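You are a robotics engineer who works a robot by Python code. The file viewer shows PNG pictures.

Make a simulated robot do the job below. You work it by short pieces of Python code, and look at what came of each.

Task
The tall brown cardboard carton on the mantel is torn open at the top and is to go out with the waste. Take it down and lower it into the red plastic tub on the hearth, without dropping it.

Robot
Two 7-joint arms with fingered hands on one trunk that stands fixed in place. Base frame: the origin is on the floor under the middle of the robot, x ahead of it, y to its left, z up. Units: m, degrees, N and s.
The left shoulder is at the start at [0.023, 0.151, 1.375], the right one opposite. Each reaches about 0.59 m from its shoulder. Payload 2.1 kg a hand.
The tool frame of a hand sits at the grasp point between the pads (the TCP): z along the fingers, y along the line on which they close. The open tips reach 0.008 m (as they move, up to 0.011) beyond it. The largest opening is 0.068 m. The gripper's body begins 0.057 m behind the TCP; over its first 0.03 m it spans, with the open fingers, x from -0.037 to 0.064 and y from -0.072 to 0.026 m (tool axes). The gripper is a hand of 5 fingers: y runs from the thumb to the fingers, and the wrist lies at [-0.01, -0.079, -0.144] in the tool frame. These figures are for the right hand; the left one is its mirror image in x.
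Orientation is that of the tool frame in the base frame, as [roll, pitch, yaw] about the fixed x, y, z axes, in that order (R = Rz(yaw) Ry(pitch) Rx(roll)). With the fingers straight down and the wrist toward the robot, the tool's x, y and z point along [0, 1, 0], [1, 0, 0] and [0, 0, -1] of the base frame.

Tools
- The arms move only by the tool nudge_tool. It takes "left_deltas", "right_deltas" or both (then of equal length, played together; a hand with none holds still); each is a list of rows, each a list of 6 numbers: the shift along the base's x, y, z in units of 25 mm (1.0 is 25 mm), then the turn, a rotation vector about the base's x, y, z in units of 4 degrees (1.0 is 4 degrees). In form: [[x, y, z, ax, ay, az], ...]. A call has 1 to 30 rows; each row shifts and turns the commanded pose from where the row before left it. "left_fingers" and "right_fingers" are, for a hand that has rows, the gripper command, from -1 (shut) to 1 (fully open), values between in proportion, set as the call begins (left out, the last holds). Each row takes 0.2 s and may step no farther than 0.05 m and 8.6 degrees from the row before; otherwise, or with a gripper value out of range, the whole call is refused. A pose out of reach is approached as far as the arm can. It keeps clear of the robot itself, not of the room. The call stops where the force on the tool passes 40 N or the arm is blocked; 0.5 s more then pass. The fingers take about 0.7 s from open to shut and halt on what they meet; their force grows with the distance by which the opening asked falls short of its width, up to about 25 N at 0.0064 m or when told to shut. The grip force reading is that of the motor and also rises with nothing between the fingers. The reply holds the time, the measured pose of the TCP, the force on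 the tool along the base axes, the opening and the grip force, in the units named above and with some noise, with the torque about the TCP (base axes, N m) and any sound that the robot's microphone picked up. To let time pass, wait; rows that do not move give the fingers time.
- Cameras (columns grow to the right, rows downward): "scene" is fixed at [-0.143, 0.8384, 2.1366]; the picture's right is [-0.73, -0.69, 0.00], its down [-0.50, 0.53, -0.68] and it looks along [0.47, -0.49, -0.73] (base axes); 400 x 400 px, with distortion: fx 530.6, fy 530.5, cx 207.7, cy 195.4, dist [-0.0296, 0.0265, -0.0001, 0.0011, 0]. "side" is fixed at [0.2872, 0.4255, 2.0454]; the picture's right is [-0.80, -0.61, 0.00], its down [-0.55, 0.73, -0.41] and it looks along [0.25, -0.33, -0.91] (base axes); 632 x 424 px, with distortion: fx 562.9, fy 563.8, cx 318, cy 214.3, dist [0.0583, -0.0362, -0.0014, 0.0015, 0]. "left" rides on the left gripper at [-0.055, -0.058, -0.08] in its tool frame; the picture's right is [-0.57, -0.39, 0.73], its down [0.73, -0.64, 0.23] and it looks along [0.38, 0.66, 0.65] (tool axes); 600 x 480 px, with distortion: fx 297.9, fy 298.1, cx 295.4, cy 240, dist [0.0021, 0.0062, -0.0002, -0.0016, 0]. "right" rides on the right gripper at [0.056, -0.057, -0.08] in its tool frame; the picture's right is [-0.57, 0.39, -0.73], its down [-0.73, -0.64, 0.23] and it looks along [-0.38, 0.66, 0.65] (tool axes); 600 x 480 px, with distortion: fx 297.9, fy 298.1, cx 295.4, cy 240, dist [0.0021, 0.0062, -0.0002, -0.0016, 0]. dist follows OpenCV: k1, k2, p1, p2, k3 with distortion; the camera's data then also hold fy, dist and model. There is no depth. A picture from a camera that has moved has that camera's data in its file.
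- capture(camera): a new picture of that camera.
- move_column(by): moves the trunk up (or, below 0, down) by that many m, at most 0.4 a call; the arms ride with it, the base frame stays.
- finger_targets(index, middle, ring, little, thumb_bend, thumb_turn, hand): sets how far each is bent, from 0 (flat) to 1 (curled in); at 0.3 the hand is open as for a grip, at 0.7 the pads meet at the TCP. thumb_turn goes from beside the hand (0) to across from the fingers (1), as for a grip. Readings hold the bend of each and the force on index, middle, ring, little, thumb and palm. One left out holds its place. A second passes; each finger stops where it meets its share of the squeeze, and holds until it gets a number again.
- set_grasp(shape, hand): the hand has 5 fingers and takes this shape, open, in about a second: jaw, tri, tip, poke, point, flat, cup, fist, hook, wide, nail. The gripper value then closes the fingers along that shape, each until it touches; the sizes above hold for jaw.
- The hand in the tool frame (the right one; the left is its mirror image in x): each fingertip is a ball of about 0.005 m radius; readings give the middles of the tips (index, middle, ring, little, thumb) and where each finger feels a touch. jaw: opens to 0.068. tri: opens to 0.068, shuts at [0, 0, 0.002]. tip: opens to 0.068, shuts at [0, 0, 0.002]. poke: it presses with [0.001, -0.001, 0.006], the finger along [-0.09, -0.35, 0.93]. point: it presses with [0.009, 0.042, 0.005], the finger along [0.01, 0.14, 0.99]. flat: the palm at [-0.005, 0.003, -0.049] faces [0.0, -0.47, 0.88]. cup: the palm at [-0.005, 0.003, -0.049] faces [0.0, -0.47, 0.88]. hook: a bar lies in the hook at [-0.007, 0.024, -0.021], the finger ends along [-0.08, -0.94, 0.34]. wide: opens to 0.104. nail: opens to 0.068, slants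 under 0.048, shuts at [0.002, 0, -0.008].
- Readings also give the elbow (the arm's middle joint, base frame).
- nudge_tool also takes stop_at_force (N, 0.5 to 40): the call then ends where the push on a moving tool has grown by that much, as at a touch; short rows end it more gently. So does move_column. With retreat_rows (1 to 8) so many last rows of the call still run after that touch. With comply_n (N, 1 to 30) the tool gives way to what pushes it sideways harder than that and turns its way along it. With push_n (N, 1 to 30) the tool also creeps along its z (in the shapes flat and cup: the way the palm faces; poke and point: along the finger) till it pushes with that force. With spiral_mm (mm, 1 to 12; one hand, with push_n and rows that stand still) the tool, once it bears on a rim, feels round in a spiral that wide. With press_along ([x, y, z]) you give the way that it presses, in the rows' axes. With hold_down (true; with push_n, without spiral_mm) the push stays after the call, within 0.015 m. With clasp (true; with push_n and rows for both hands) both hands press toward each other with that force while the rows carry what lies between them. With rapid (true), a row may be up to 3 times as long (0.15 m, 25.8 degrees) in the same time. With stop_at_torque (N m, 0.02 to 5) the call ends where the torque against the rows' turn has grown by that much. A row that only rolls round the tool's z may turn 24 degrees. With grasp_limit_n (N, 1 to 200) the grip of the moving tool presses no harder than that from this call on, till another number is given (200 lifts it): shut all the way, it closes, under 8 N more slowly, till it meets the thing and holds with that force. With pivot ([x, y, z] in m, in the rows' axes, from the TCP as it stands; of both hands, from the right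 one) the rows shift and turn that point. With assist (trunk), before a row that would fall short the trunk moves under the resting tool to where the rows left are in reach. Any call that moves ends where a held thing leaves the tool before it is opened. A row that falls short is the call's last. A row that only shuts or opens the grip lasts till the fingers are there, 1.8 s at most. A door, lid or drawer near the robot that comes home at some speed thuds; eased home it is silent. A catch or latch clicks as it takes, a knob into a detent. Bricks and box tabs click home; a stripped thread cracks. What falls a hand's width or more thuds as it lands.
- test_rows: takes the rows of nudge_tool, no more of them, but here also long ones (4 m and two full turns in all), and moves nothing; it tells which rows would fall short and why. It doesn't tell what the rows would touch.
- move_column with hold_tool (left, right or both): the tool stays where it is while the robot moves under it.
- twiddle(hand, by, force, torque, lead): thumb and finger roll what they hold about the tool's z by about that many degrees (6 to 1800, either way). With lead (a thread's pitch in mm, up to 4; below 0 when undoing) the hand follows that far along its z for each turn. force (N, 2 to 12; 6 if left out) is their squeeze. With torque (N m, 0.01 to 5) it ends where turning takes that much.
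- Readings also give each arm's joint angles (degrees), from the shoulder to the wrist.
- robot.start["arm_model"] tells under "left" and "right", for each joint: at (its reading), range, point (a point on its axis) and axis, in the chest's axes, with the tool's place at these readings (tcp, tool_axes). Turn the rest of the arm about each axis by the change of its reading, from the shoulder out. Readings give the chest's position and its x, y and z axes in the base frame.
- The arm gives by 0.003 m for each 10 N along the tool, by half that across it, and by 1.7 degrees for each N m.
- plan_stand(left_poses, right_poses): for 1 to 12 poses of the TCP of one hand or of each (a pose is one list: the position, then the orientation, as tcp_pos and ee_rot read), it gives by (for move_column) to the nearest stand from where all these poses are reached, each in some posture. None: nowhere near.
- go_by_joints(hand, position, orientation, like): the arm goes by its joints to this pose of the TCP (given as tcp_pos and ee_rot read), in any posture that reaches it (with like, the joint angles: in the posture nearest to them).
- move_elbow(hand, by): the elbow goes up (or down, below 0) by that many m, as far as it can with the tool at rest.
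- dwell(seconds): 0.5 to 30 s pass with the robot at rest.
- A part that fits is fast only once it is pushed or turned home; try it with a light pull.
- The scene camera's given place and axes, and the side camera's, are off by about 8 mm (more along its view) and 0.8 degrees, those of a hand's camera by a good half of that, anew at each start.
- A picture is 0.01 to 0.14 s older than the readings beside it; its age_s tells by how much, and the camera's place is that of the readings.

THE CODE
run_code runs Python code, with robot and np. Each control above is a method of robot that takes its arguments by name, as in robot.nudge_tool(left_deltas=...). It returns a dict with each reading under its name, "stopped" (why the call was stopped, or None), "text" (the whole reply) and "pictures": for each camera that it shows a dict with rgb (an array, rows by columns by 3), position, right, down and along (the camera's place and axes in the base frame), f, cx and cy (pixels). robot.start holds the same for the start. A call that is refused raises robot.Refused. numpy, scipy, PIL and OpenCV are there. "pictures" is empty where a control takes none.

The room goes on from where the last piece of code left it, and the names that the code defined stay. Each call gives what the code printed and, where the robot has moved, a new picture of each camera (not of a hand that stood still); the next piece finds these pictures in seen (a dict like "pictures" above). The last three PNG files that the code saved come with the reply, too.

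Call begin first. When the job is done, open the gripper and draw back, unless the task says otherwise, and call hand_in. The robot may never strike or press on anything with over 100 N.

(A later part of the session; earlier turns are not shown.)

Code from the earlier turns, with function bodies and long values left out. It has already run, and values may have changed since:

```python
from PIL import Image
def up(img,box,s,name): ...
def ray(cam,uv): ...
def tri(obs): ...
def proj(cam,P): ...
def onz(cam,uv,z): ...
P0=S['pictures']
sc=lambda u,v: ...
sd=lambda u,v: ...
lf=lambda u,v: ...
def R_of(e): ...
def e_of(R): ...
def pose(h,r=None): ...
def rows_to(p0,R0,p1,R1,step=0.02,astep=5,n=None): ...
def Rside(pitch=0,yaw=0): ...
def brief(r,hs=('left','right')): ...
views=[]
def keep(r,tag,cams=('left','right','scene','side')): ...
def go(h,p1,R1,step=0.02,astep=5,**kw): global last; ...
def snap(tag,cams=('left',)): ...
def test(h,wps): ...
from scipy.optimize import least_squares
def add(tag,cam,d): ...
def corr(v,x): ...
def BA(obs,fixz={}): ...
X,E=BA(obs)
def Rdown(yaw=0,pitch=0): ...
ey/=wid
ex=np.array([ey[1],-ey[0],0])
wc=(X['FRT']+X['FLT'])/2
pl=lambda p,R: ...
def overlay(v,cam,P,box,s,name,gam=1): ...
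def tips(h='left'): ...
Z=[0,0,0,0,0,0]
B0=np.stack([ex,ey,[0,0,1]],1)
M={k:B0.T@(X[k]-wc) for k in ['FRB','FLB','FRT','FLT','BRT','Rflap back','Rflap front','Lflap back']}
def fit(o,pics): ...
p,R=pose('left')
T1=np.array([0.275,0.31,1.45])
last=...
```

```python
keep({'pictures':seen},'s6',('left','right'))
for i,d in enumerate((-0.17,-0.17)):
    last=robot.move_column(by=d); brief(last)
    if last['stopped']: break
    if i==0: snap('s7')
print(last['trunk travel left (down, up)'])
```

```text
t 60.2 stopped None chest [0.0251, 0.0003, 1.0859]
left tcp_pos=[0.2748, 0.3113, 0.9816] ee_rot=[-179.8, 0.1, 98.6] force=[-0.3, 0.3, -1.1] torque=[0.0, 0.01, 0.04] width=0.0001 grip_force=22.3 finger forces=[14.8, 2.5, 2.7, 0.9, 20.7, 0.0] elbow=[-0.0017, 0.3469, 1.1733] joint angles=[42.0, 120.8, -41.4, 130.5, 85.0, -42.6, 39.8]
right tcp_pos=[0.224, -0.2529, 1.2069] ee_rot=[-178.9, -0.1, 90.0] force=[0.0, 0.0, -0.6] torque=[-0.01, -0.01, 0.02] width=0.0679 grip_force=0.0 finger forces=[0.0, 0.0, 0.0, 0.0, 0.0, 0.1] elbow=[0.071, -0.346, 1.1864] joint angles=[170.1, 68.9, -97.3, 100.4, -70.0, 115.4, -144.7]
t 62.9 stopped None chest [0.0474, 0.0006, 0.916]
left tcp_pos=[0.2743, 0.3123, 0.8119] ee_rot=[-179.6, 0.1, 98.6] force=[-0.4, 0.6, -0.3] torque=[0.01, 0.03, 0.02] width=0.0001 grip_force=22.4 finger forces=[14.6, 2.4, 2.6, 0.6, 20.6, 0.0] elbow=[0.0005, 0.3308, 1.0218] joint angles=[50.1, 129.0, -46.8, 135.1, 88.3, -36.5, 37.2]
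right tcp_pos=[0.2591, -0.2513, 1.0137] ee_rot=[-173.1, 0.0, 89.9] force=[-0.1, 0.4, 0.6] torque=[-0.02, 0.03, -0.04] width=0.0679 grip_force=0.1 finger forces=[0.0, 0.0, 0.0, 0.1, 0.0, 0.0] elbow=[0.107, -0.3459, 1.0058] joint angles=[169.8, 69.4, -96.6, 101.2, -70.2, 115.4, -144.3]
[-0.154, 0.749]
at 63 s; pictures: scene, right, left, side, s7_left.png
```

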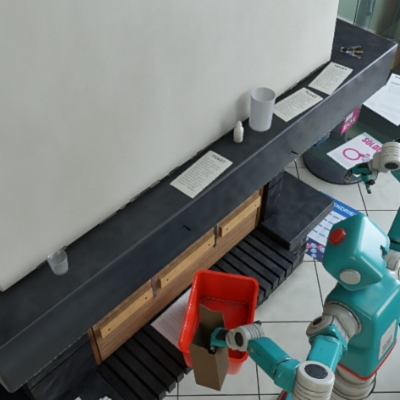

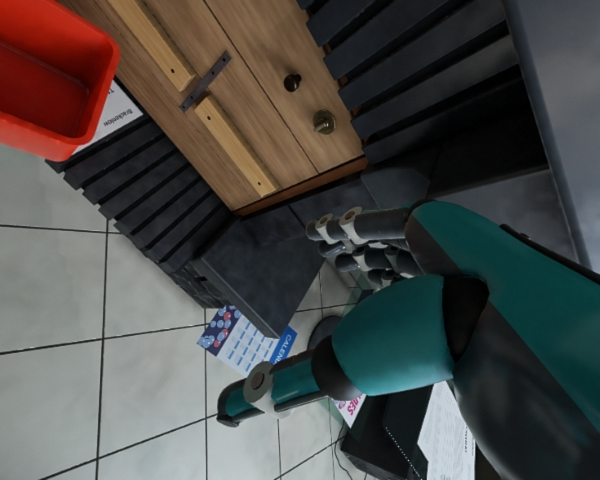

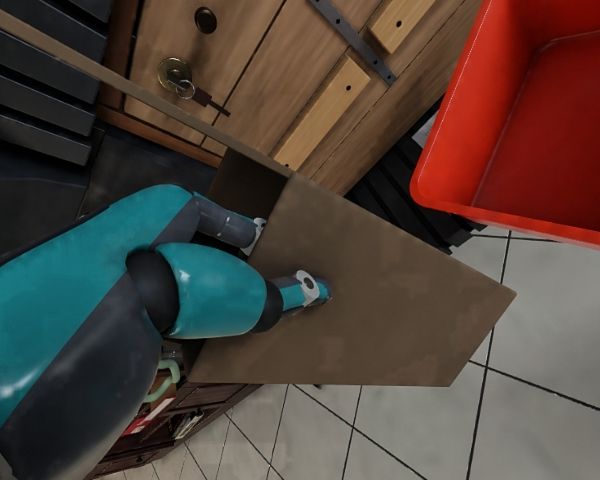

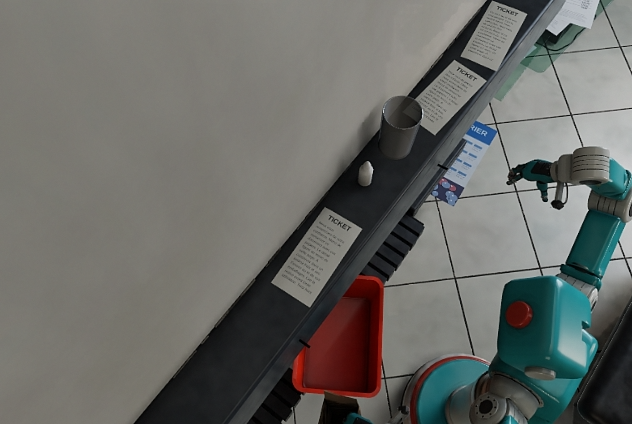

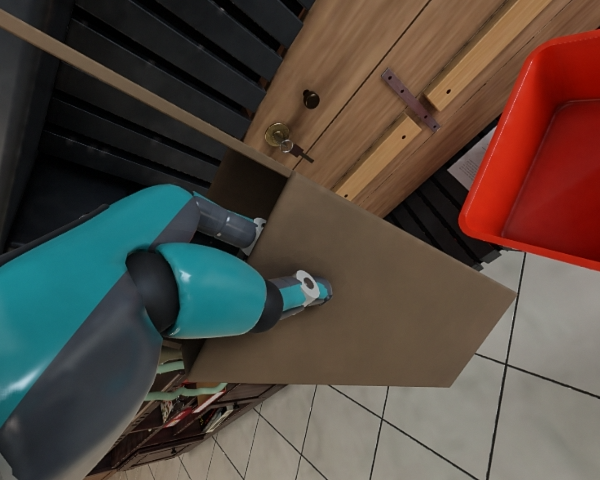

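```python
keep({'pictures':seen},'s8',('left','right'))
V={(v['tag'],v['cam']):v for v in views}
C=lambda t,c:corr(V[(t,c)],E[c])
print('bot C',tri([(C('s8','left'),(474,204)),(C('s7','left'),(504,230)),(C('s6','left'),(523,243)),(C('s0','side'),sd(655,587)[1])]))
print('bot D',tri([(C('s8','left'),(540,45)),(C('s7','left'),(558,103)),(C('s6','left'),(571,144)),(C('s0','scene'),sc(485,870)[1])]))
print('rim C',tri([(C('s8','left'),(413,200)),(C('s7','left'),(461,230)),(C('s6','left'),(492,249)),(C('s0','side'),sd(617,595)[1])]))
print('hearth edge',tri([(C('s8','left'),(455,246)),(C('s7','left'),(484,263))]))
for uv in [(660,615),(612,668),(990,160),(1025,120)]:
    print(uv,onz(C('s0','side'),sd(*uv)[1],0.385))
for uv in [(445,1152),(415,1175),(765,820)]:
    print(uv,onz(C('s0','scene'),sc(*uv)[1],0.385))
for n,uv in {'A':(915,235),'B':(908,610),'C':(655,587)}.items(): print(n,onz(C('s0','side'),sd(*uv)[1],0.39))
for n,uv in {'A':(672,897),'D':(485,870)}.items(): print(n,onz(C('s0','scene'),sc(*uv)[1],0.39))
print(last['chest axes'])
up(seen['scene']['rgb'],(150,250,300,400),6,'a.png')
```

```text
bot C (array([0.4597, 0.2634, 0.3878]), [0.001, 0.0014, 0.0115, 0.0118])
bot D (array([0.5978, 0.0497, 0.39  ]), [0.0006, 0.0011, 0.0045, 0.003])
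rim C (array([0.4546, 0.3058, 0.5202]), [0.0031, 0.0013, 0.0036, 0.0021])
hearth edge (array([0.4484, 0.3362, 0.3177]), [0.001, 0.001])
(660, 615) [0.439  0.2859 0.385 ]
(612, 668) [0.4443 0.3341 0.385 ]
(990, 160) [ 0.4406 -0.1337  0.385 ]
(1025, 120) [ 0.4372 -0.1771  0.385 ]
(445, 1152) [0.433  0.2755 0.385 ]
(415, 1175) [0.4371 0.308  0.385 ]
(765, 820) [ 0.4459 -0.1804  0.385 ]
A [ 0.4522 -0.0484  0.39  ]
B [0.3011 0.1779 0.39  ]
C [0.4529 0.2735 0.39  ]
A [ 0.4538 -0.0499  0.39  ]
D [0.601  0.0502 0.39  ]
[[0.9793, 0.0, -0.2026], [0.0, 1.0, -0.0002], [0.2026, 0.0002, 0.9793]]
at 63 s; pictures: a.png
```

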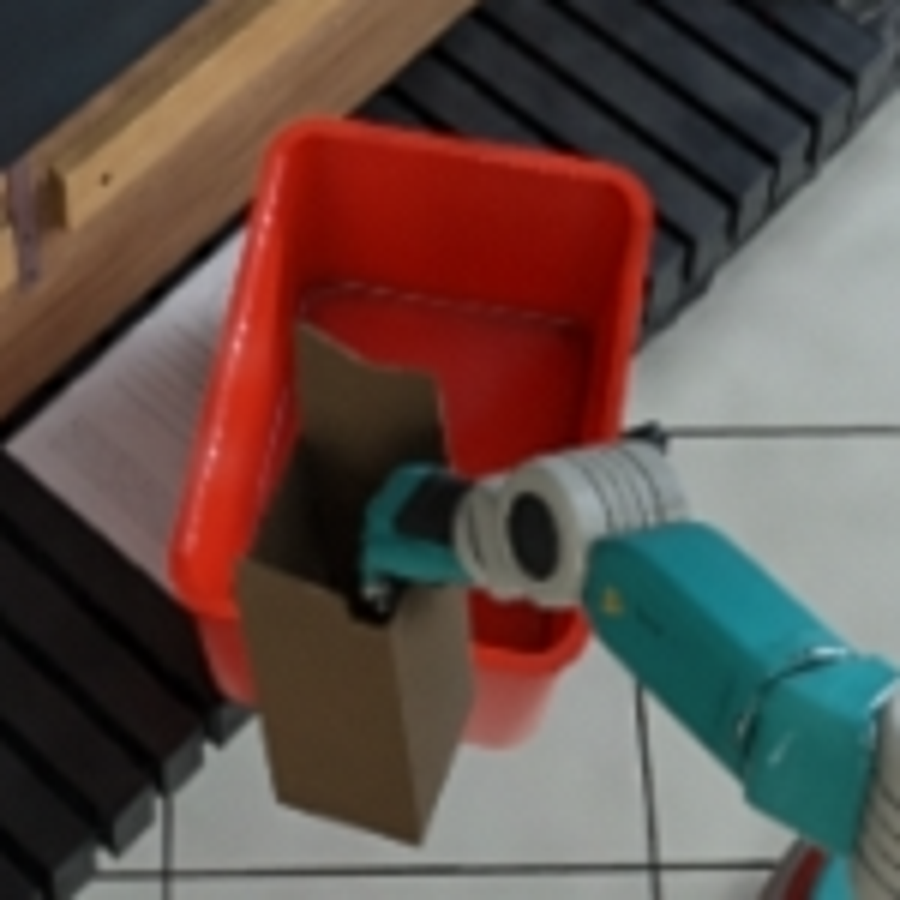

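```python
def onx(cam,uv,x):
    o,d=ray(cam,uv);return o+d*(x-o[0])/d[0]
print('mantel lower edge',onx(C('s0','scene'),sc(30,1005)[1],0.422),onx(C('s0','scene'),sc(760,400)[1],0.422),onx(C('s6','left'),(330,122),0.422))
print('key tip',tri([(C('s8','left'),(230,113)),(C('s7','left'),(314,161)),(C('s6','left'),(368,192))]))
print('knob',tri([(C('s8','left'),(205,19)),(C('s7','left'),(311,99)),(C('s6','left'),(374,146))]))
print('strap',tri([(C('s8','left'),(391,81)),(C('s7','left'),(435,128)),(C('s6','left'),(466,161))]))
s6=lambda u,v:(150+(u+.5)/6-.5,250+(v+.5)/6-.5)
inh=fit({'left':{'FRB':(517,293),'FLB':(449,386),'FRT':(296,171),'FLT':(188,381)},
'scene':{'FLB':s6(420,848),'BLB':s6(278,801),'Rflap back':s6(298,318),'Lflap back':s6(240,562),'Rflap front':s6(436,378)}},seen)
def hand_for(center_bottom,yaw):
    Rc=R_of([0,0,yaw]); o=np.array(center_bottom)-Rc@np.array([0.0365,0,-0.199])
    R=Rc@inh[1].T; return o-R@inh[0],R
SP=np.array([0.487,0.095])
for yaw in (15,24,33):
    p1,R1=hand_for([*SP,0.59],yaw);p2,R2=hand_for([*SP,0.385],yaw)
    print(yaw,p1,e_of(R1));test('left',[(p1,R1),(p2+[0,0,0.1],R2),(p2,R2)])
    print(robot.plan_stand(left_poses=[pl(p2,R2),pl(p2+[0,0,0.08],R2)])['text'])
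```

```text
mantel lower edge [0.422  0.5966 1.0812] [ 0.422  -0.0322  1.0889] [0.422  0.284  1.0806]
key tip (array([0.6306, 0.3917, 0.7252]), [0.0004, 0.0007, 0.001])
knob (array([0.6389, 0.3135, 0.8007]), [0.0015, 0.0011, 0.0024])
strap (array([0.6613, 0.2182, 0.5142]), [0.0019, 0.0012, 0.0026])
fit [ 0.2747  0.3161  0.8385  1.9349  6.4595 23.8479] rms 0.7430484924642683
FRB [0.2695 0.2748 0.6396]
FLB [0.2363 0.351  0.6424]
BRB [0.3344 0.3048 0.6312]
BLB [0.3013 0.3804 0.634 ]
Rflap back [0.361  0.3055 0.9195]
15 [0.4539 0.0817 0.7625] [173.6602   0.2715  89.8394]
14 every row is in reach
left fingertips at the last pose, as now bent (base frame): [[0.461, 0.076, 0.554], [0.459, 0.087, 0.553], [0.455, 0.099, 0.557], [0.453, 0.108, 0.565], [0.453, 0.079, 0.554]]
by: -0.1
24 [0.4564 0.0767 0.7625] [173.6602   0.2715  98.8394]
14 every row is in reach
left fingertips at the last pose, as now bent (base frame): [[0.464, 0.072, 0.554], [0.46, 0.083, 0.553], [0.455, 0.094, 0.557], [0.451, 0.103, 0.565], [0.455, 0.074, 0.554]]
by: -0.1
33 [0.4596 0.0721 0.7625] [173.6602   0.2715 107.8394]
14 every row is in reach
left fingertips at the last pose, as now bent (base frame): [[0.467, 0.069, 0.554], [0.462, 0.078, 0.553], [0.455, 0.089, 0.557], [0.45, 0.097, 0.565], [0.459, 0.069, 0.554]]
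by: -0.1
at 63 s; pictures: scene, side
```

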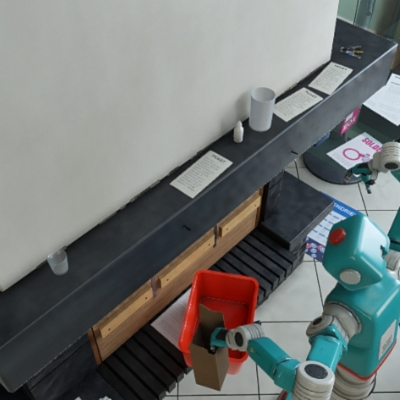

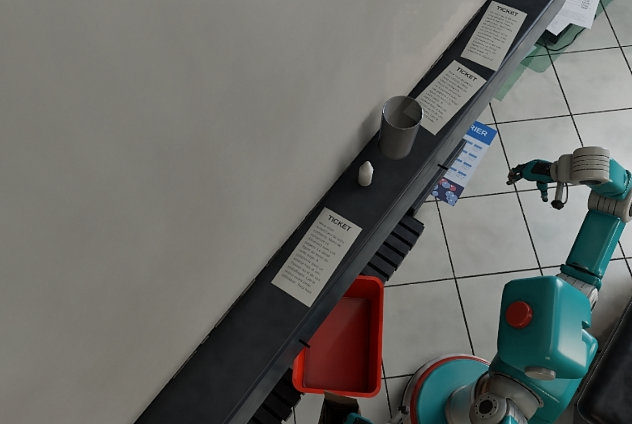

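```python
last=robot.move_column(by=-0.04); brief(last)
p1,R1=hand_for([*SP,0.595],26);p2,R2=hand_for([*SP,0.385],26)
if test('left',[(p1,R1),(p2,R2)]):
    r=go('left',p1,R1,step=0.01,astep=1); brief(r); print(p1)
```

```text
t 64.0 stopped None chest [0.0552, -0.0, 0.8752]
left tcp_pos=[0.2747, 0.3109, 0.7717] ee_rot=[-179.6, 0.1, 98.6] force=[0.5, 0.4, -0.9] torque=[0.01, -0.02, -0.01] width=0.0001 grip_force=22.1 finger forces=[14.7, 2.7, 2.9, 0.5, 20.5, 0.0] elbow=[0.0003, 0.3245, 0.9853] joint angles=[52.8, 131.7, -48.0, 136.5, 90.1, -34.9, 35.6]
right tcp_pos=[0.2681, -0.2517, 0.9681] ee_rot=[-171.9, -0.1, 89.9] force=[-0.2, -0.3, -0.4] torque=[0.01, 0.0, -0.02] width=0.0679 grip_force=0.2 finger forces=[0.1, 0.0, 0.0, 0.0, 0.0, 0.0] elbow=[0.1165, -0.3469, 0.9608] joint angles=[169.8, 69.4, -95.7, 101.4, -70.3, 115.6, -144.0]
14 every row is in reach
left fingertips at the last pose, as now bent (base frame): [[0.464, 0.073, 0.554], [0.46, 0.083, 0.554], [0.454, 0.094, 0.558], [0.452, 0.103, 0.564], [0.455, 0.074, 0.554]]
t 71.8 stopped None chest [0.0574, -0.0, 0.8764]
left tcp_pos=[0.4583, 0.0775, 0.7675] ee_rot=[173.7, 0.2, 100.8] force=[0.6, -0.8, -1.0] torque=[0.0, -0.01, 0.04] width=0.0001 grip_force=22.2 finger forces=[14.8, 2.3, 2.5, 1.0, 20.6, 0.0] elbow=[0.2699, 0.2433, 0.8468] joint angles=[93.6, 31.0, -69.1, 103.7, 42.0, -96.4, 72.1]
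right tcp_pos=[0.2694, -0.2537, 0.9674] ee_rot=[-171.8, -0.1, 89.9] force=[0.8, -0.6, 0.3] torque=[0.01, -0.04, 0.01] width=0.0679 grip_force=0.0 finger forces=[0.1, 0.0, 0.0, 0.0, 0.1, 0.1] elbow=[0.1141, -0.3487, 0.9657] joint angles=[169.9, 69.7, -95.7, 101.9, -70.2, 115.6, -143.8]
[0.4571 0.0757 0.7675]
at 72 s; pictures: scene, right, left, side
```

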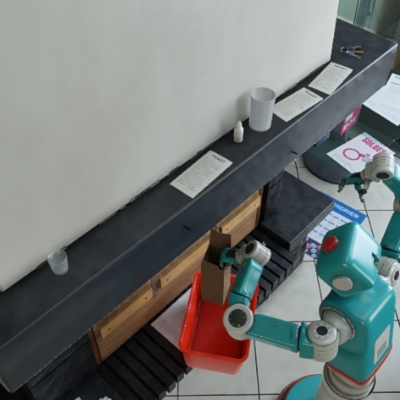

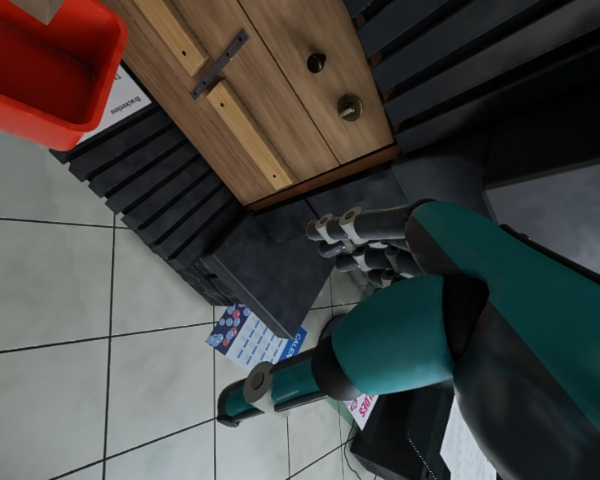

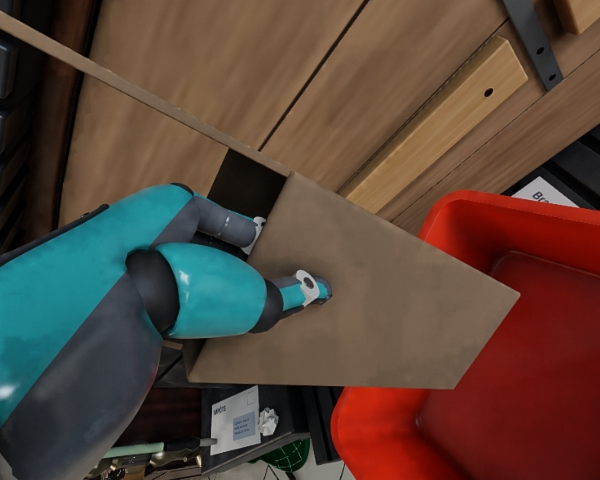

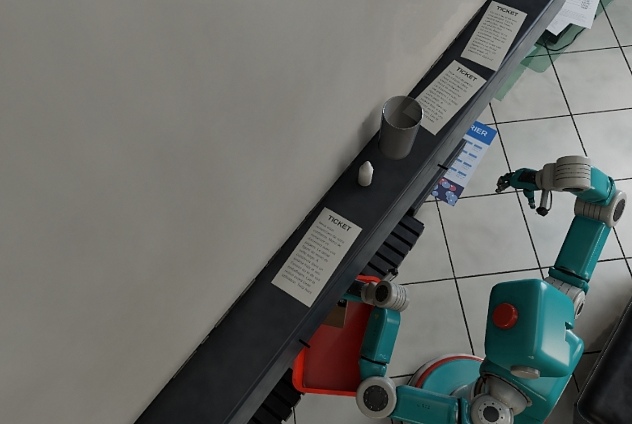

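```python
keep({'pictures':seen},'s9',('left','right'))
V={(v['tag'],v['cam']):v for v in views}
print('bot C',tri([(C('s8','left'),(474,204)),(C('s7','left'),(504,230)),(C('s9','left'),(416,421))]))
print('bot D',tri([(C('s8','left'),(540,45)),(C('s7','left'),(558,103)),(C('s9','left'),(505,252))]))
inh=fit({'left':{'FRB':(520,295),'FLB':(453,389),'FRT':(295,171),'FLT':(188,381)},'right':{'FRB':(47,26)}},seen)
p,R=pose('left');o=p+R@inh[0];Rc=R@inh[1]
cp2=[o+Rc@M[k] for k in M]
overlay(seen['scene'],'scene',cp2,(160,200,290,390),5,'a.png',0.7)
overlay(seen['left'],'left',cp2,(0,0,600,480),2,'b.png',0.8)
```

```text
bot C (array([0.4461, 0.2616, 0.4167]), [0.0009, 0.0023, 0.0015])
bot D (array([0.5917, 0.0515, 0.3972]), [0.0017, 0.0029, 0.0044])
fit [ 0.4547  0.0806  0.7961 -0.1804  0.9245 26.4606] rms 1.0631186397056673
FRB [0.472  0.041  0.5975]
FLB [0.4351 0.1155 0.5973]
BRB [0.5359 0.0741 0.5961]
BLB [0.4991 0.1481 0.5958]
Rflap back [0.5326 0.0732 0.8856]
at 72 s; pictures: a.png, b.png
```

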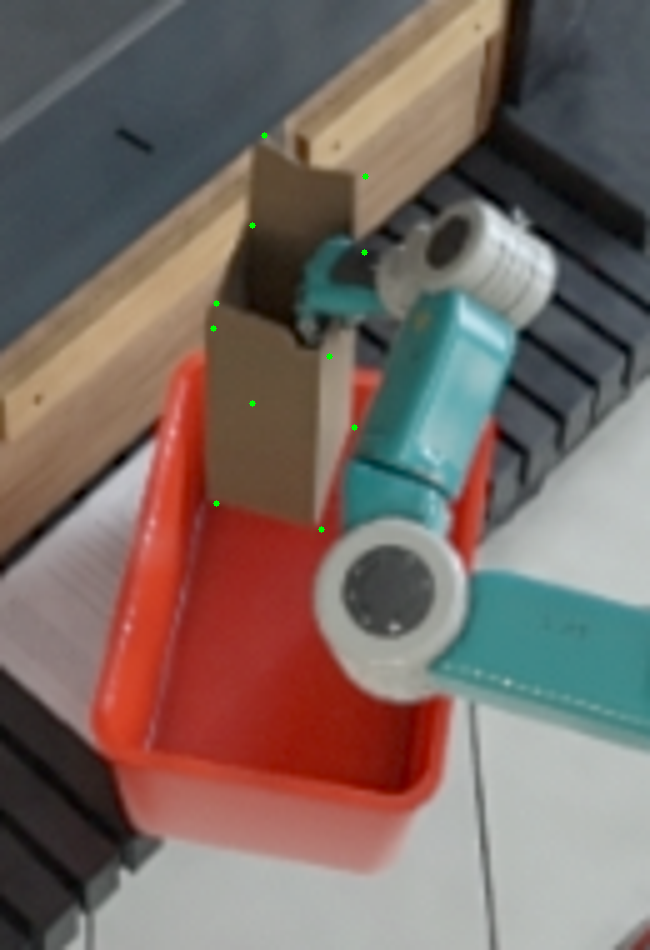

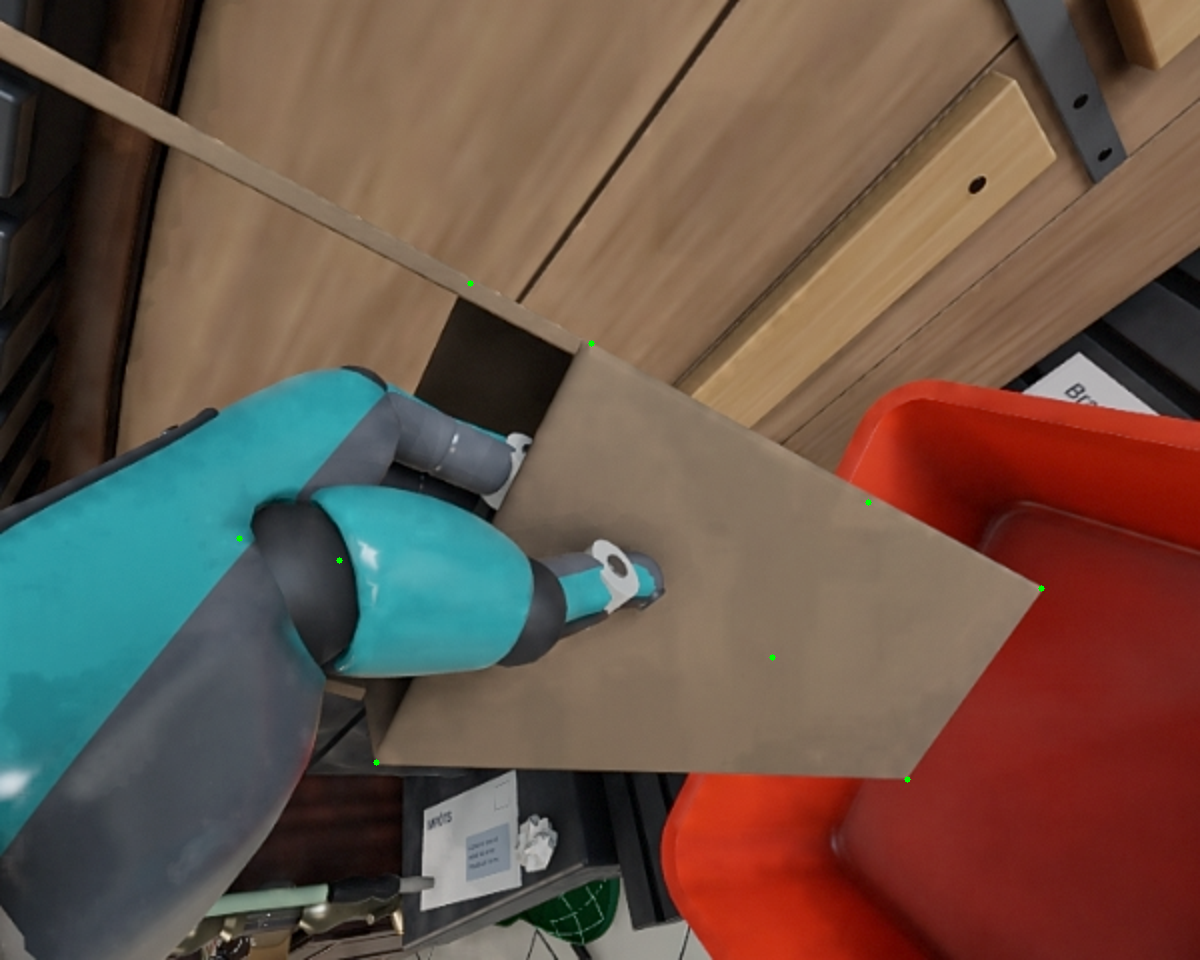

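```python
p2,R2=hand_for([0.484,0.094,0.435],27)
r=go('left',p2,R2,step=0.008,stop_at_force=3); brief(r,('left',)); print(p2)
last=robot.dwell(seconds=1); print(last['left_mean force'])
```

```text
t 78.8 stopped None chest [0.0573, -0.0015, 0.8749]
left tcp_pos=[0.4567, 0.0742, 0.6053] ee_rot=[172.8, 0.0, 101.4] force=[0.3, 0.0, -1.0] torque=[0.05, 0.05, 0.0] width=0.0001 grip_force=21.8 finger forces=[14.5, 2.6, 1.4, 1.2, 19.5, 0.0] elbow=[0.2509, 0.2366, 0.7729] joint angles=[73.8, 29.3, -83.3, 93.7, 19.2, -75.5, 84.4]
[0.4554 0.0747 0.6054]
[0.02, -0.33, -0.68]
at 80 s; pictures: scene, left, side
```

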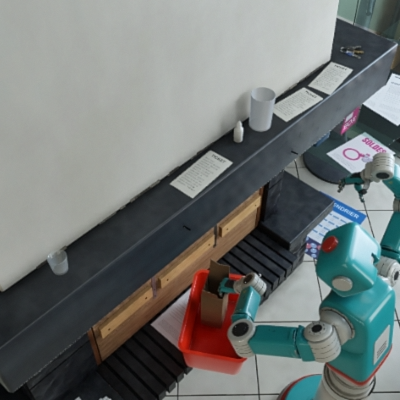

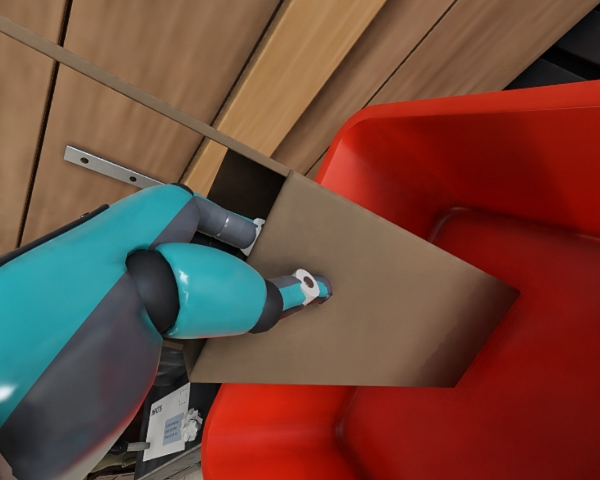

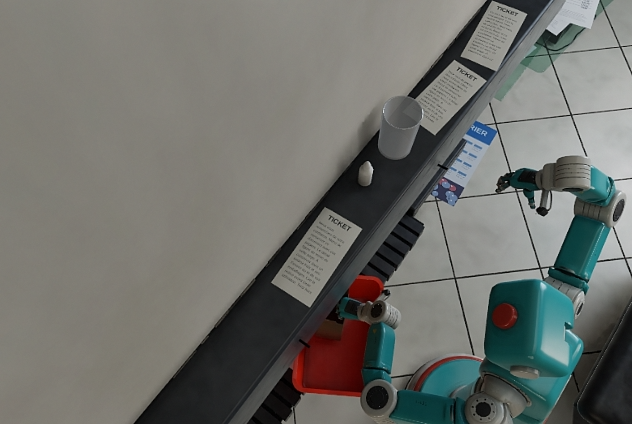

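```python
keep({'pictures':seen},'s10',('left',))
last=robot.nudge_tool(left_deltas=[[0,0,-0.08,0,0,0]]*30,stop_at_force=1.8); brief(last,('left',))
last=robot.dwell(seconds=1.5); print(last['text'].split('right_tcp_pos')[0])
```

```text
t 84.7 stopped stopped in row 22 (left hand): the force on the tool changed by as much as was asked; the commanded pose now lies on the row's line, as far along as the tool got chest [0.0572, -0.0015, 0.8748]
left tcp_pos=[0.456, 0.0745, 0.5653] ee_rot=[172.8, 0.0, 101.4] force=[-0.4, -0.3, -1.3] torque=[-0.02, 0.0, 0.02] width=0.0001 grip_force=22.0 finger forces=[15.4, 2.2, 1.4, 1.3, 20.4, 0.1] elbow=[0.2449, 0.2286, 0.7557] joint angles=[69.0, 26.6, -84.5, 86.2, 14.0, -69.3, 86.3]
time_s: 86.2
left_tcp_pos: [0.456, 0.0746, 0.5653]
left_ee_rot: [172.8, 0.0, 101.4]
left_force: [-0.6, 0.5, -0.3]
left_mean force: [-0.07, -0.3, -0.3]
left_torque: [0.0, 0.01, 0.03]
left_width: 0.0001
left_grip_force: 22.5
left_shape: jaw
left_bend: [0.67, 0.7, 0.71, 0.72, 0.7, 1.0]
left_finger forces: [15.8, 2.6, 1.6, 1.1, 21.2, 0.0]
left_fingertips: [[-0.0041, 0.0054, 0.0027], [0.0071, 0.0039, 0.0035], [0.0179, 0.0002, -0.0005], [0.0278, -0.0004, -0.0093], [-0.0004, -0.0034, 0.002]]
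left_touch: [[-0.0042, 0.0034, 0.0033], [0.0059, 0.0013, 0.0027], [0.0177, -0.0017, -0.0008], [0.028, -0.0033, -0.0083], [0.0003, -0.0014, 0.0013]]
left_joint angles: [69.0, 26.6, -84.5, 86.2, 14.0, -69.3, 86.3]
left_elbow: [0.2428, 0.2261, 0.7547]
at 86 s; pictures: scene, left, side
```

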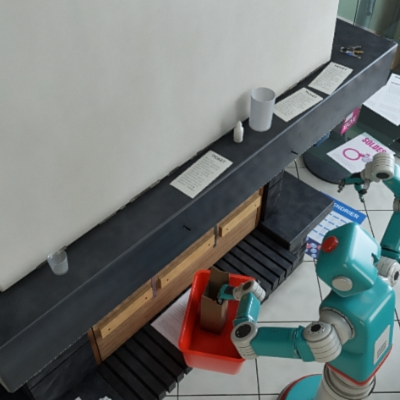

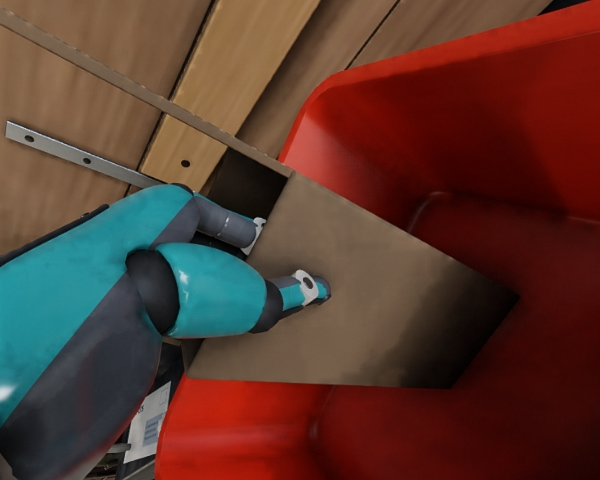

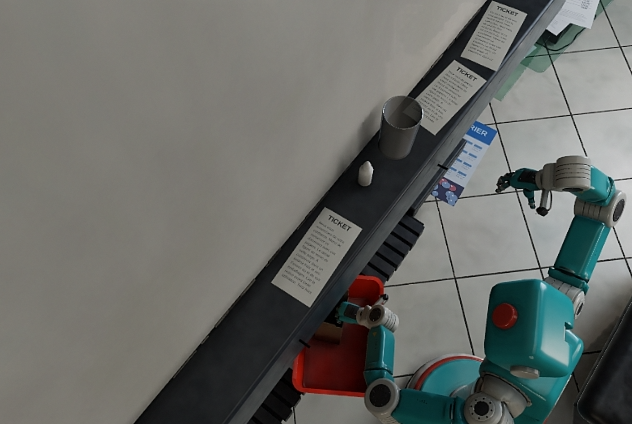

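```python
last=robot.nudge_tool(left_deltas=[[0,0,-0.02,0,0,0]]*2); brief(last,('left',))
last=robot.dwell(seconds=1.5); print(last['left_mean force'],last['left_tcp_pos'])
```

```text
t 86.8 stopped None chest [0.057, -0.0015, 0.8749]
left tcp_pos=[0.4556, 0.074, 0.565] ee_rot=[172.7, 0.0, 101.4] force=[0.3, 0.3, 0.9] torque=[0.0, -0.02, -0.01] width=0.0001 grip_force=22.2 finger forces=[16.0, 2.8, 1.8, 1.1, 21.4, 0.1] elbow=[0.2428, 0.2261, 0.7547] joint angles=[68.9, 26.5, -84.6, 86.2, 13.9, -69.4, 86.4]
[0.08, 0.58, 1.36] [0.4556, 0.074, 0.5649]
at 88 s; pictures: scene, side
```

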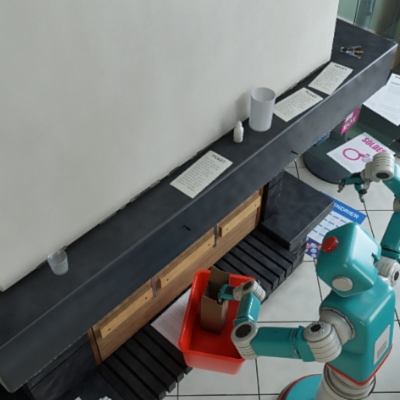

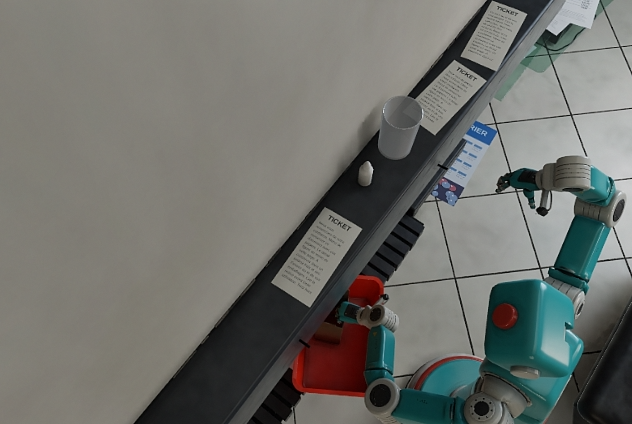

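```python
last=robot.nudge_tool(left_deltas=[Z]*4,left_fingers=-0.75); brief(last,('left',))
last=robot.nudge_tool(left_deltas=[Z]*4,left_fingers=-0.15); brief(last,('left',)); print(last['text'].split('right_tcp_pos')[0])
snap('rel')
```

```text
t 90.1 stopped None chest [0.0572, -0.0015, 0.8749]
left tcp_pos=[0.4558, 0.0745, 0.5655] ee_rot=[172.7, 0.0, 101.4] force=[0.7, 0.4, 0.4] torque=[0.03, 0.01, 0.0] width=0.0076 grip_force=0.0 finger forces=[0.1, 0.1, 0.0, 0.0, 0.0, 0.1] elbow=[0.2428, 0.2261, 0.7547] joint angles=[68.8, 26.5, -84.6, 86.1, 13.8, -69.3, 86.4]
t 91.7 stopped None chest [0.0572, -0.0015, 0.8749]
left tcp_pos=[0.4558, 0.0745, 0.5655] ee_rot=[172.7, 0.0, 101.4] force=[0.8, 0.0, -0.2] torque=[-0.01, 0.01, -0.01] width=0.0269 grip_force=0.1 finger forces=[0.0, 0.0, 0.0, 0.0, 0.0, 0.0] elbow=[0.2428, 0.2261, 0.7547] joint angles=[68.8, 26.5, -84.6, 86.1, 13.8, -69.3, 86.4]
time_s: 91.7
left_tcp_pos: [0.4558, 0.0745, 0.5655]
left_ee_rot: [172.7, 0.0, 101.4]
left_force: [0.8, 0.0, -0.2]
left_mean force: [-0.04, 0.0, -0.11]
left_torque: [-0.01, 0.01, -0.01]
left_width: 0.0269
left_grip_force: 0.1
left_shape: jaw
left_bend: [0.53, 0.53, 0.53, 0.53, 0.54, 1.0]
left_finger forces: [0.0, 0.0, 0.0, 0.0, 0.0, 0.0]
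left_fingertips: [[-0.0043, 0.0191, 0.0024], [0.0067, 0.0185, 0.0021], [0.0175, 0.0184, -0.0009], [0.0278, 0.0214, -0.0089], [-0.0003, -0.0206, 0.0025]]
left_joint angles: [68.8, 26.5, -84.6, 86.1, 13.8, -69.3, 86.4]
left_elbow: [0.2428, 0.2261, 0.7547]
at 92 s; pictures: scene, left, side, rel_left.png
```

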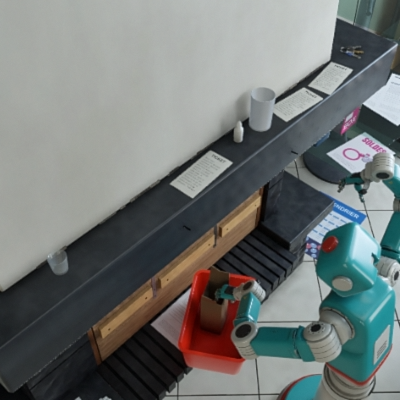

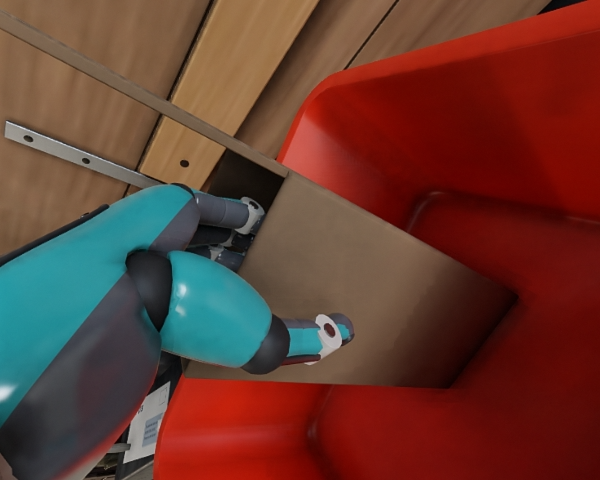

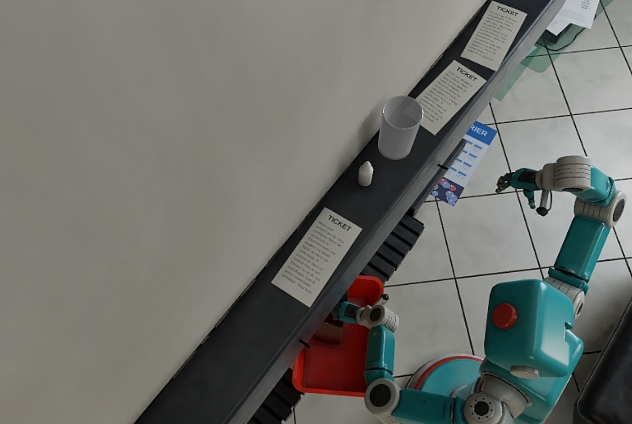

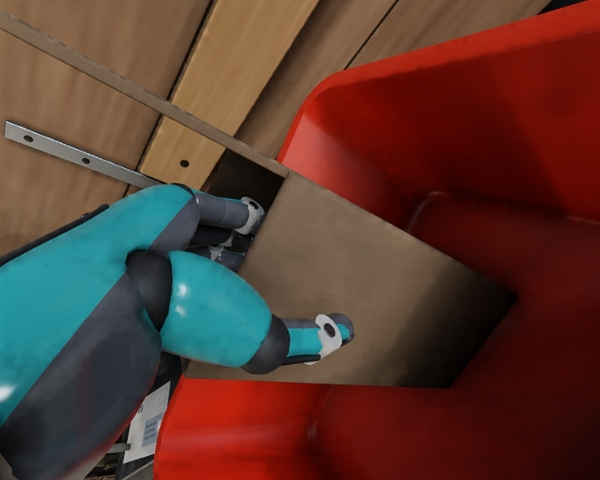

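```python
p,R=pose('left')
exc=np.array([np.cos(np.radians(27)),np.sin(np.radians(27)),0]);eyc=np.array([-exc[1],exc[0],0])
w1=p+[0,0,0.065]+eyc*0.003; w2=w1-exc*0.08+[0,0,0.04]+eyc*0.005; w3=np.array([0.31,0.19,0.76])
if test('left',[(w1,R),(w2,R),(w3,R)]):
    r=go('left',w1,R,step=0.005,stop_at_force=3); brief(r,('left',)); snap('up')
    if not r['stopped']:
        r=go('left',w2,R,step=0.008); brief(r,('left',))
```

```text
10 left hand would fall short: row 8, 9, 10 (row 8: joint 4 at its end (1 is at the shoulder); short by 0.013 m and 0.0 degrees; the last pose is in reach with the trunk moved by 0.1 m; with assist the robot looks for a place from which the rows are in reach)
left fingertips at the last pose, as now bent (base frame): [[0.33, 0.19, 0.759], [0.328, 0.201, 0.759], [0.325, 0.211, 0.762], [0.324, 0.221, 0.77], [0.291, 0.186, 0.755]]
at 92 s; pictures: scene, side
```

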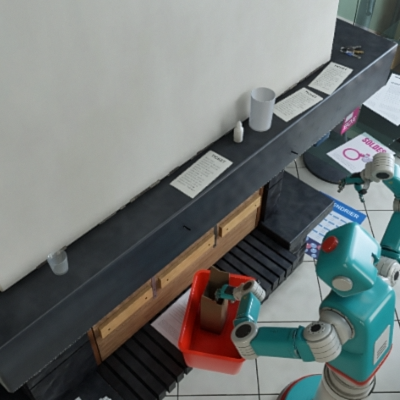

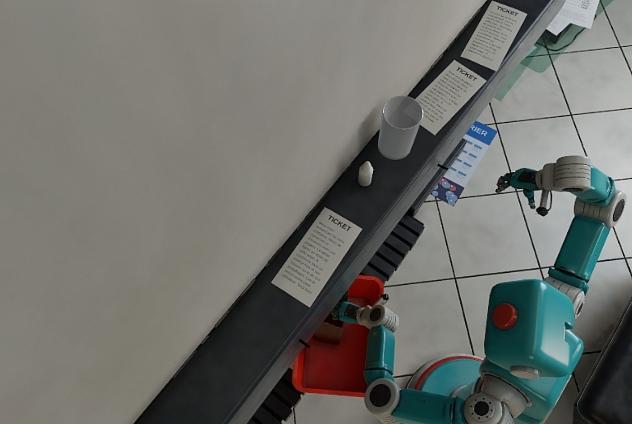

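```python
if test('left',[(w1,R),(w2,R)]):
    r=go('left',w1,R,step=0.005,stop_at_force=3); brief(r,('left',)); snap('up')
    if not r['stopped']:
        r=go('left',w2,R,step=0.008); brief(r,('left',))
```

```text
5 every row is in reach
left fingertips at the last pose, as now bent (base frame): [[0.401, 0.045, 0.67], [0.399, 0.056, 0.67], [0.396, 0.067, 0.673], [0.395, 0.077, 0.681], [0.362, 0.042, 0.666]]
t 95.1 stopped None chest [0.0573, -0.0015, 0.8749]
left tcp_pos=[0.4549, 0.0789, 0.6292] ee_rot=[172.7, 0.0, 101.4] force=[0.6, -0.3, -0.2] torque=[0.01, -0.01, -0.01] width=0.0269 grip_force=0.1 finger forces=[0.1, 0.1, 0.1, 0.0, 0.0, 0.1] elbow=[0.2494, 0.2447, 0.7819] joint angles=[74.9, 31.2, -79.4, 98.5, 21.4, -79.7, 81.4]
t 97.8 stopped None chest [0.0571, -0.0016, 0.8746]
left tcp_pos=[0.3804, 0.0456, 0.6711] ee_rot=[172.7, 0.0, 101.4] force=[0.2, 0.6, 1.0] torque=[0.04, 0.01, -0.01] width=0.027 grip_force=0.0 finger forces=[0.1, 0.0, 0.0, 0.0, 0.0, 0.0] elbow=[0.254, 0.2364, 0.7788] joint angles=[75.9, 29.2, -79.2, 122.7, 22.5, -104.4, 90.7]
at 98 s; pictures: scene, left, side, up_left.png
```

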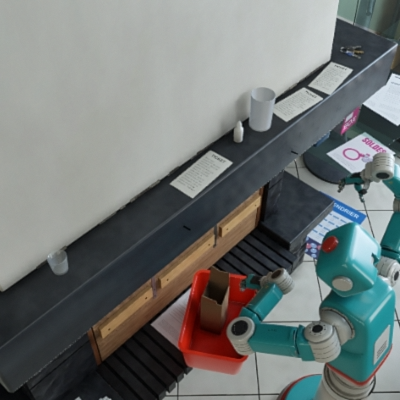

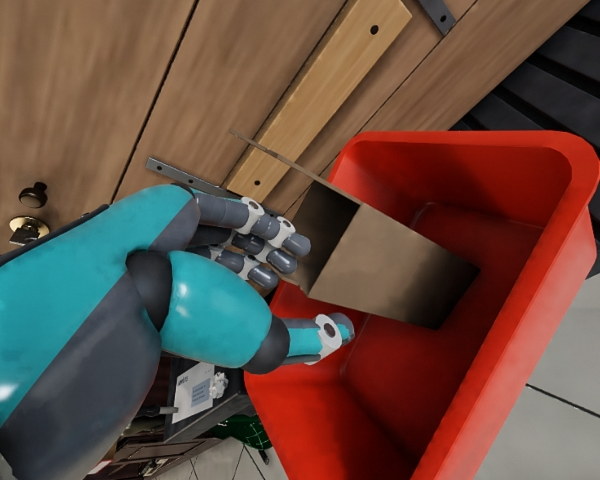

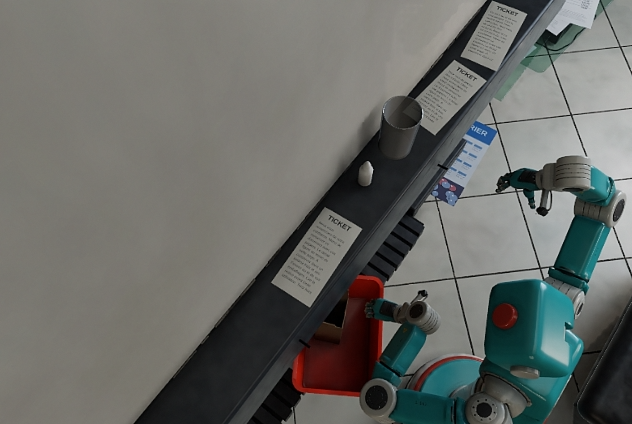

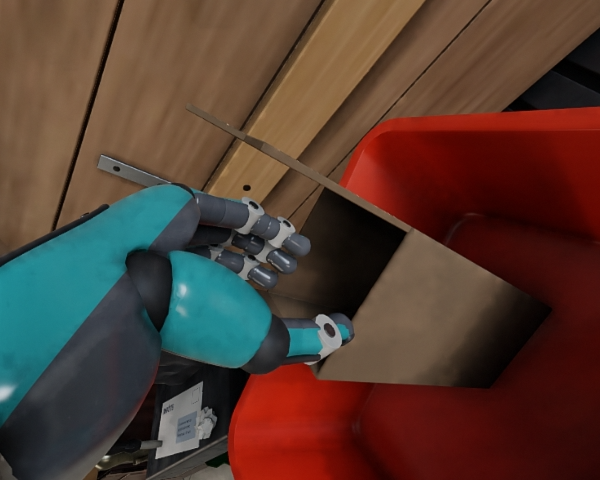

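```python
last=robot.move_column(by=0.10); brief(last)
p,R=pose('left')
w3=np.array([0.34,0.19,0.80]); w4=np.array([0.30,0.36,0.82])
if test('left',[(w3,R),(w4,R)]):
    r=go('left',w3,R,step=0.015,left_fingers=1); r=go('left',w4,R,step=0.015); brief(r)
last=robot.dwell(seconds=3); print(last['text'][-200:])
a=robot.capture(camera='scene')['pictures']['scene']['rgb']; b=robot.capture(camera='side')['pictures']['side']['rgb']
Image.fromarray(np.hstack([P0['scene']['rgb'],a])).resize((1600,800),Image.BICUBIC).save('a.png')
Image.fromarray(np.vstack([P0['side']['rgb'],b])).resize((948,1272),Image.BICUBIC).save('b.png')
```

```text
t 99.6 stopped None chest [0.0406, -0.0017, 0.9749]
left tcp_pos=[0.3807, 0.0446, 0.7705] ee_rot=[172.4, -0.4, 101.4] force=[-0.8, -0.5, -0.1] torque=[-0.01, -0.02, 0.02] width=0.027 grip_force=0.0 finger forces=[0.1, 0.0, 0.0, 0.1, 0.0, 0.0] elbow=[0.1982, 0.1962, 0.8115] joint angles=[47.0, 17.7, -51.4, 117.6, 1.0, -106.3, 61.1]
right tcp_pos=[0.2696, -0.2524, 1.0673] ee_rot=[-171.8, -0.1, 89.9] force=[0.1, -0.3, -0.4] torque=[0.0, 0.0, 0.01] width=0.0679 grip_force=0.1 finger forces=[0.0, 0.1, 0.1, 0.1, 0.0, 0.0] elbow=[0.1087, -0.3436, 1.0602] joint angles=[157.4, 67.8, -89.4, 98.8, -73.8, 115.4, -145.1]
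9 every row is in reach
left fingertips at the last pose, as now bent (base frame): [[0.319, 0.359, 0.819], [0.317, 0.37, 0.819], [0.314, 0.381, 0.823], [0.313, 0.391, 0.831], [0.28, 0.356, 0.815]]
t 105.5 stopped None chest [0.0377, 0.0002, 0.9749]
left tcp_pos=[0.2985, 0.3614, 0.819] ee_rot=[172.3, -0.3, 101.4] force=[-0.5, 0.3, -0.2] torque=[-0.01, -0.01, 0.0] width=0.0639 grip_force=0.0 finger forces=[0.0, 0.0, 0.1, 0.0, 0.1, 0.0] elbow=[0.0169, 0.3406, 0.8649] joint angles=[-20.3, 54.2, 50.0, 122.5, 58.4, -74.1, 13.8]
right tcp_pos=[0.2679, -0.2507, 1.067] ee_rot=[-171.9, -0.1, 89.9] force=[0.0, 0.2, 0.8] torque=[0.0, -0.01, 0.02] width=0.0679 grip_force=0.0 finger forces=[0.0, 0.1, 0.0, 0.0, 0.0, 0.0] elbow=[0.1087, -0.3436, 1.0602] joint angles=[157.4, 67.8, -89.4, 98.7, -73.8, 115.3, -145.2]
bow: [0.1087, -0.3436, 1.0602]
trunk travel left (down, up): [-0.214, 0.69]
chest position: [0.0377, 0.0002, 0.9749]
chest axes: [[0.9869, 0.0, -0.1615], [0.0, 1.0, -0.0003], [0.1615, 0.0003, 0.9869]]
at 109 s; pictures: scene, right, left, side, a.png, b.png
```

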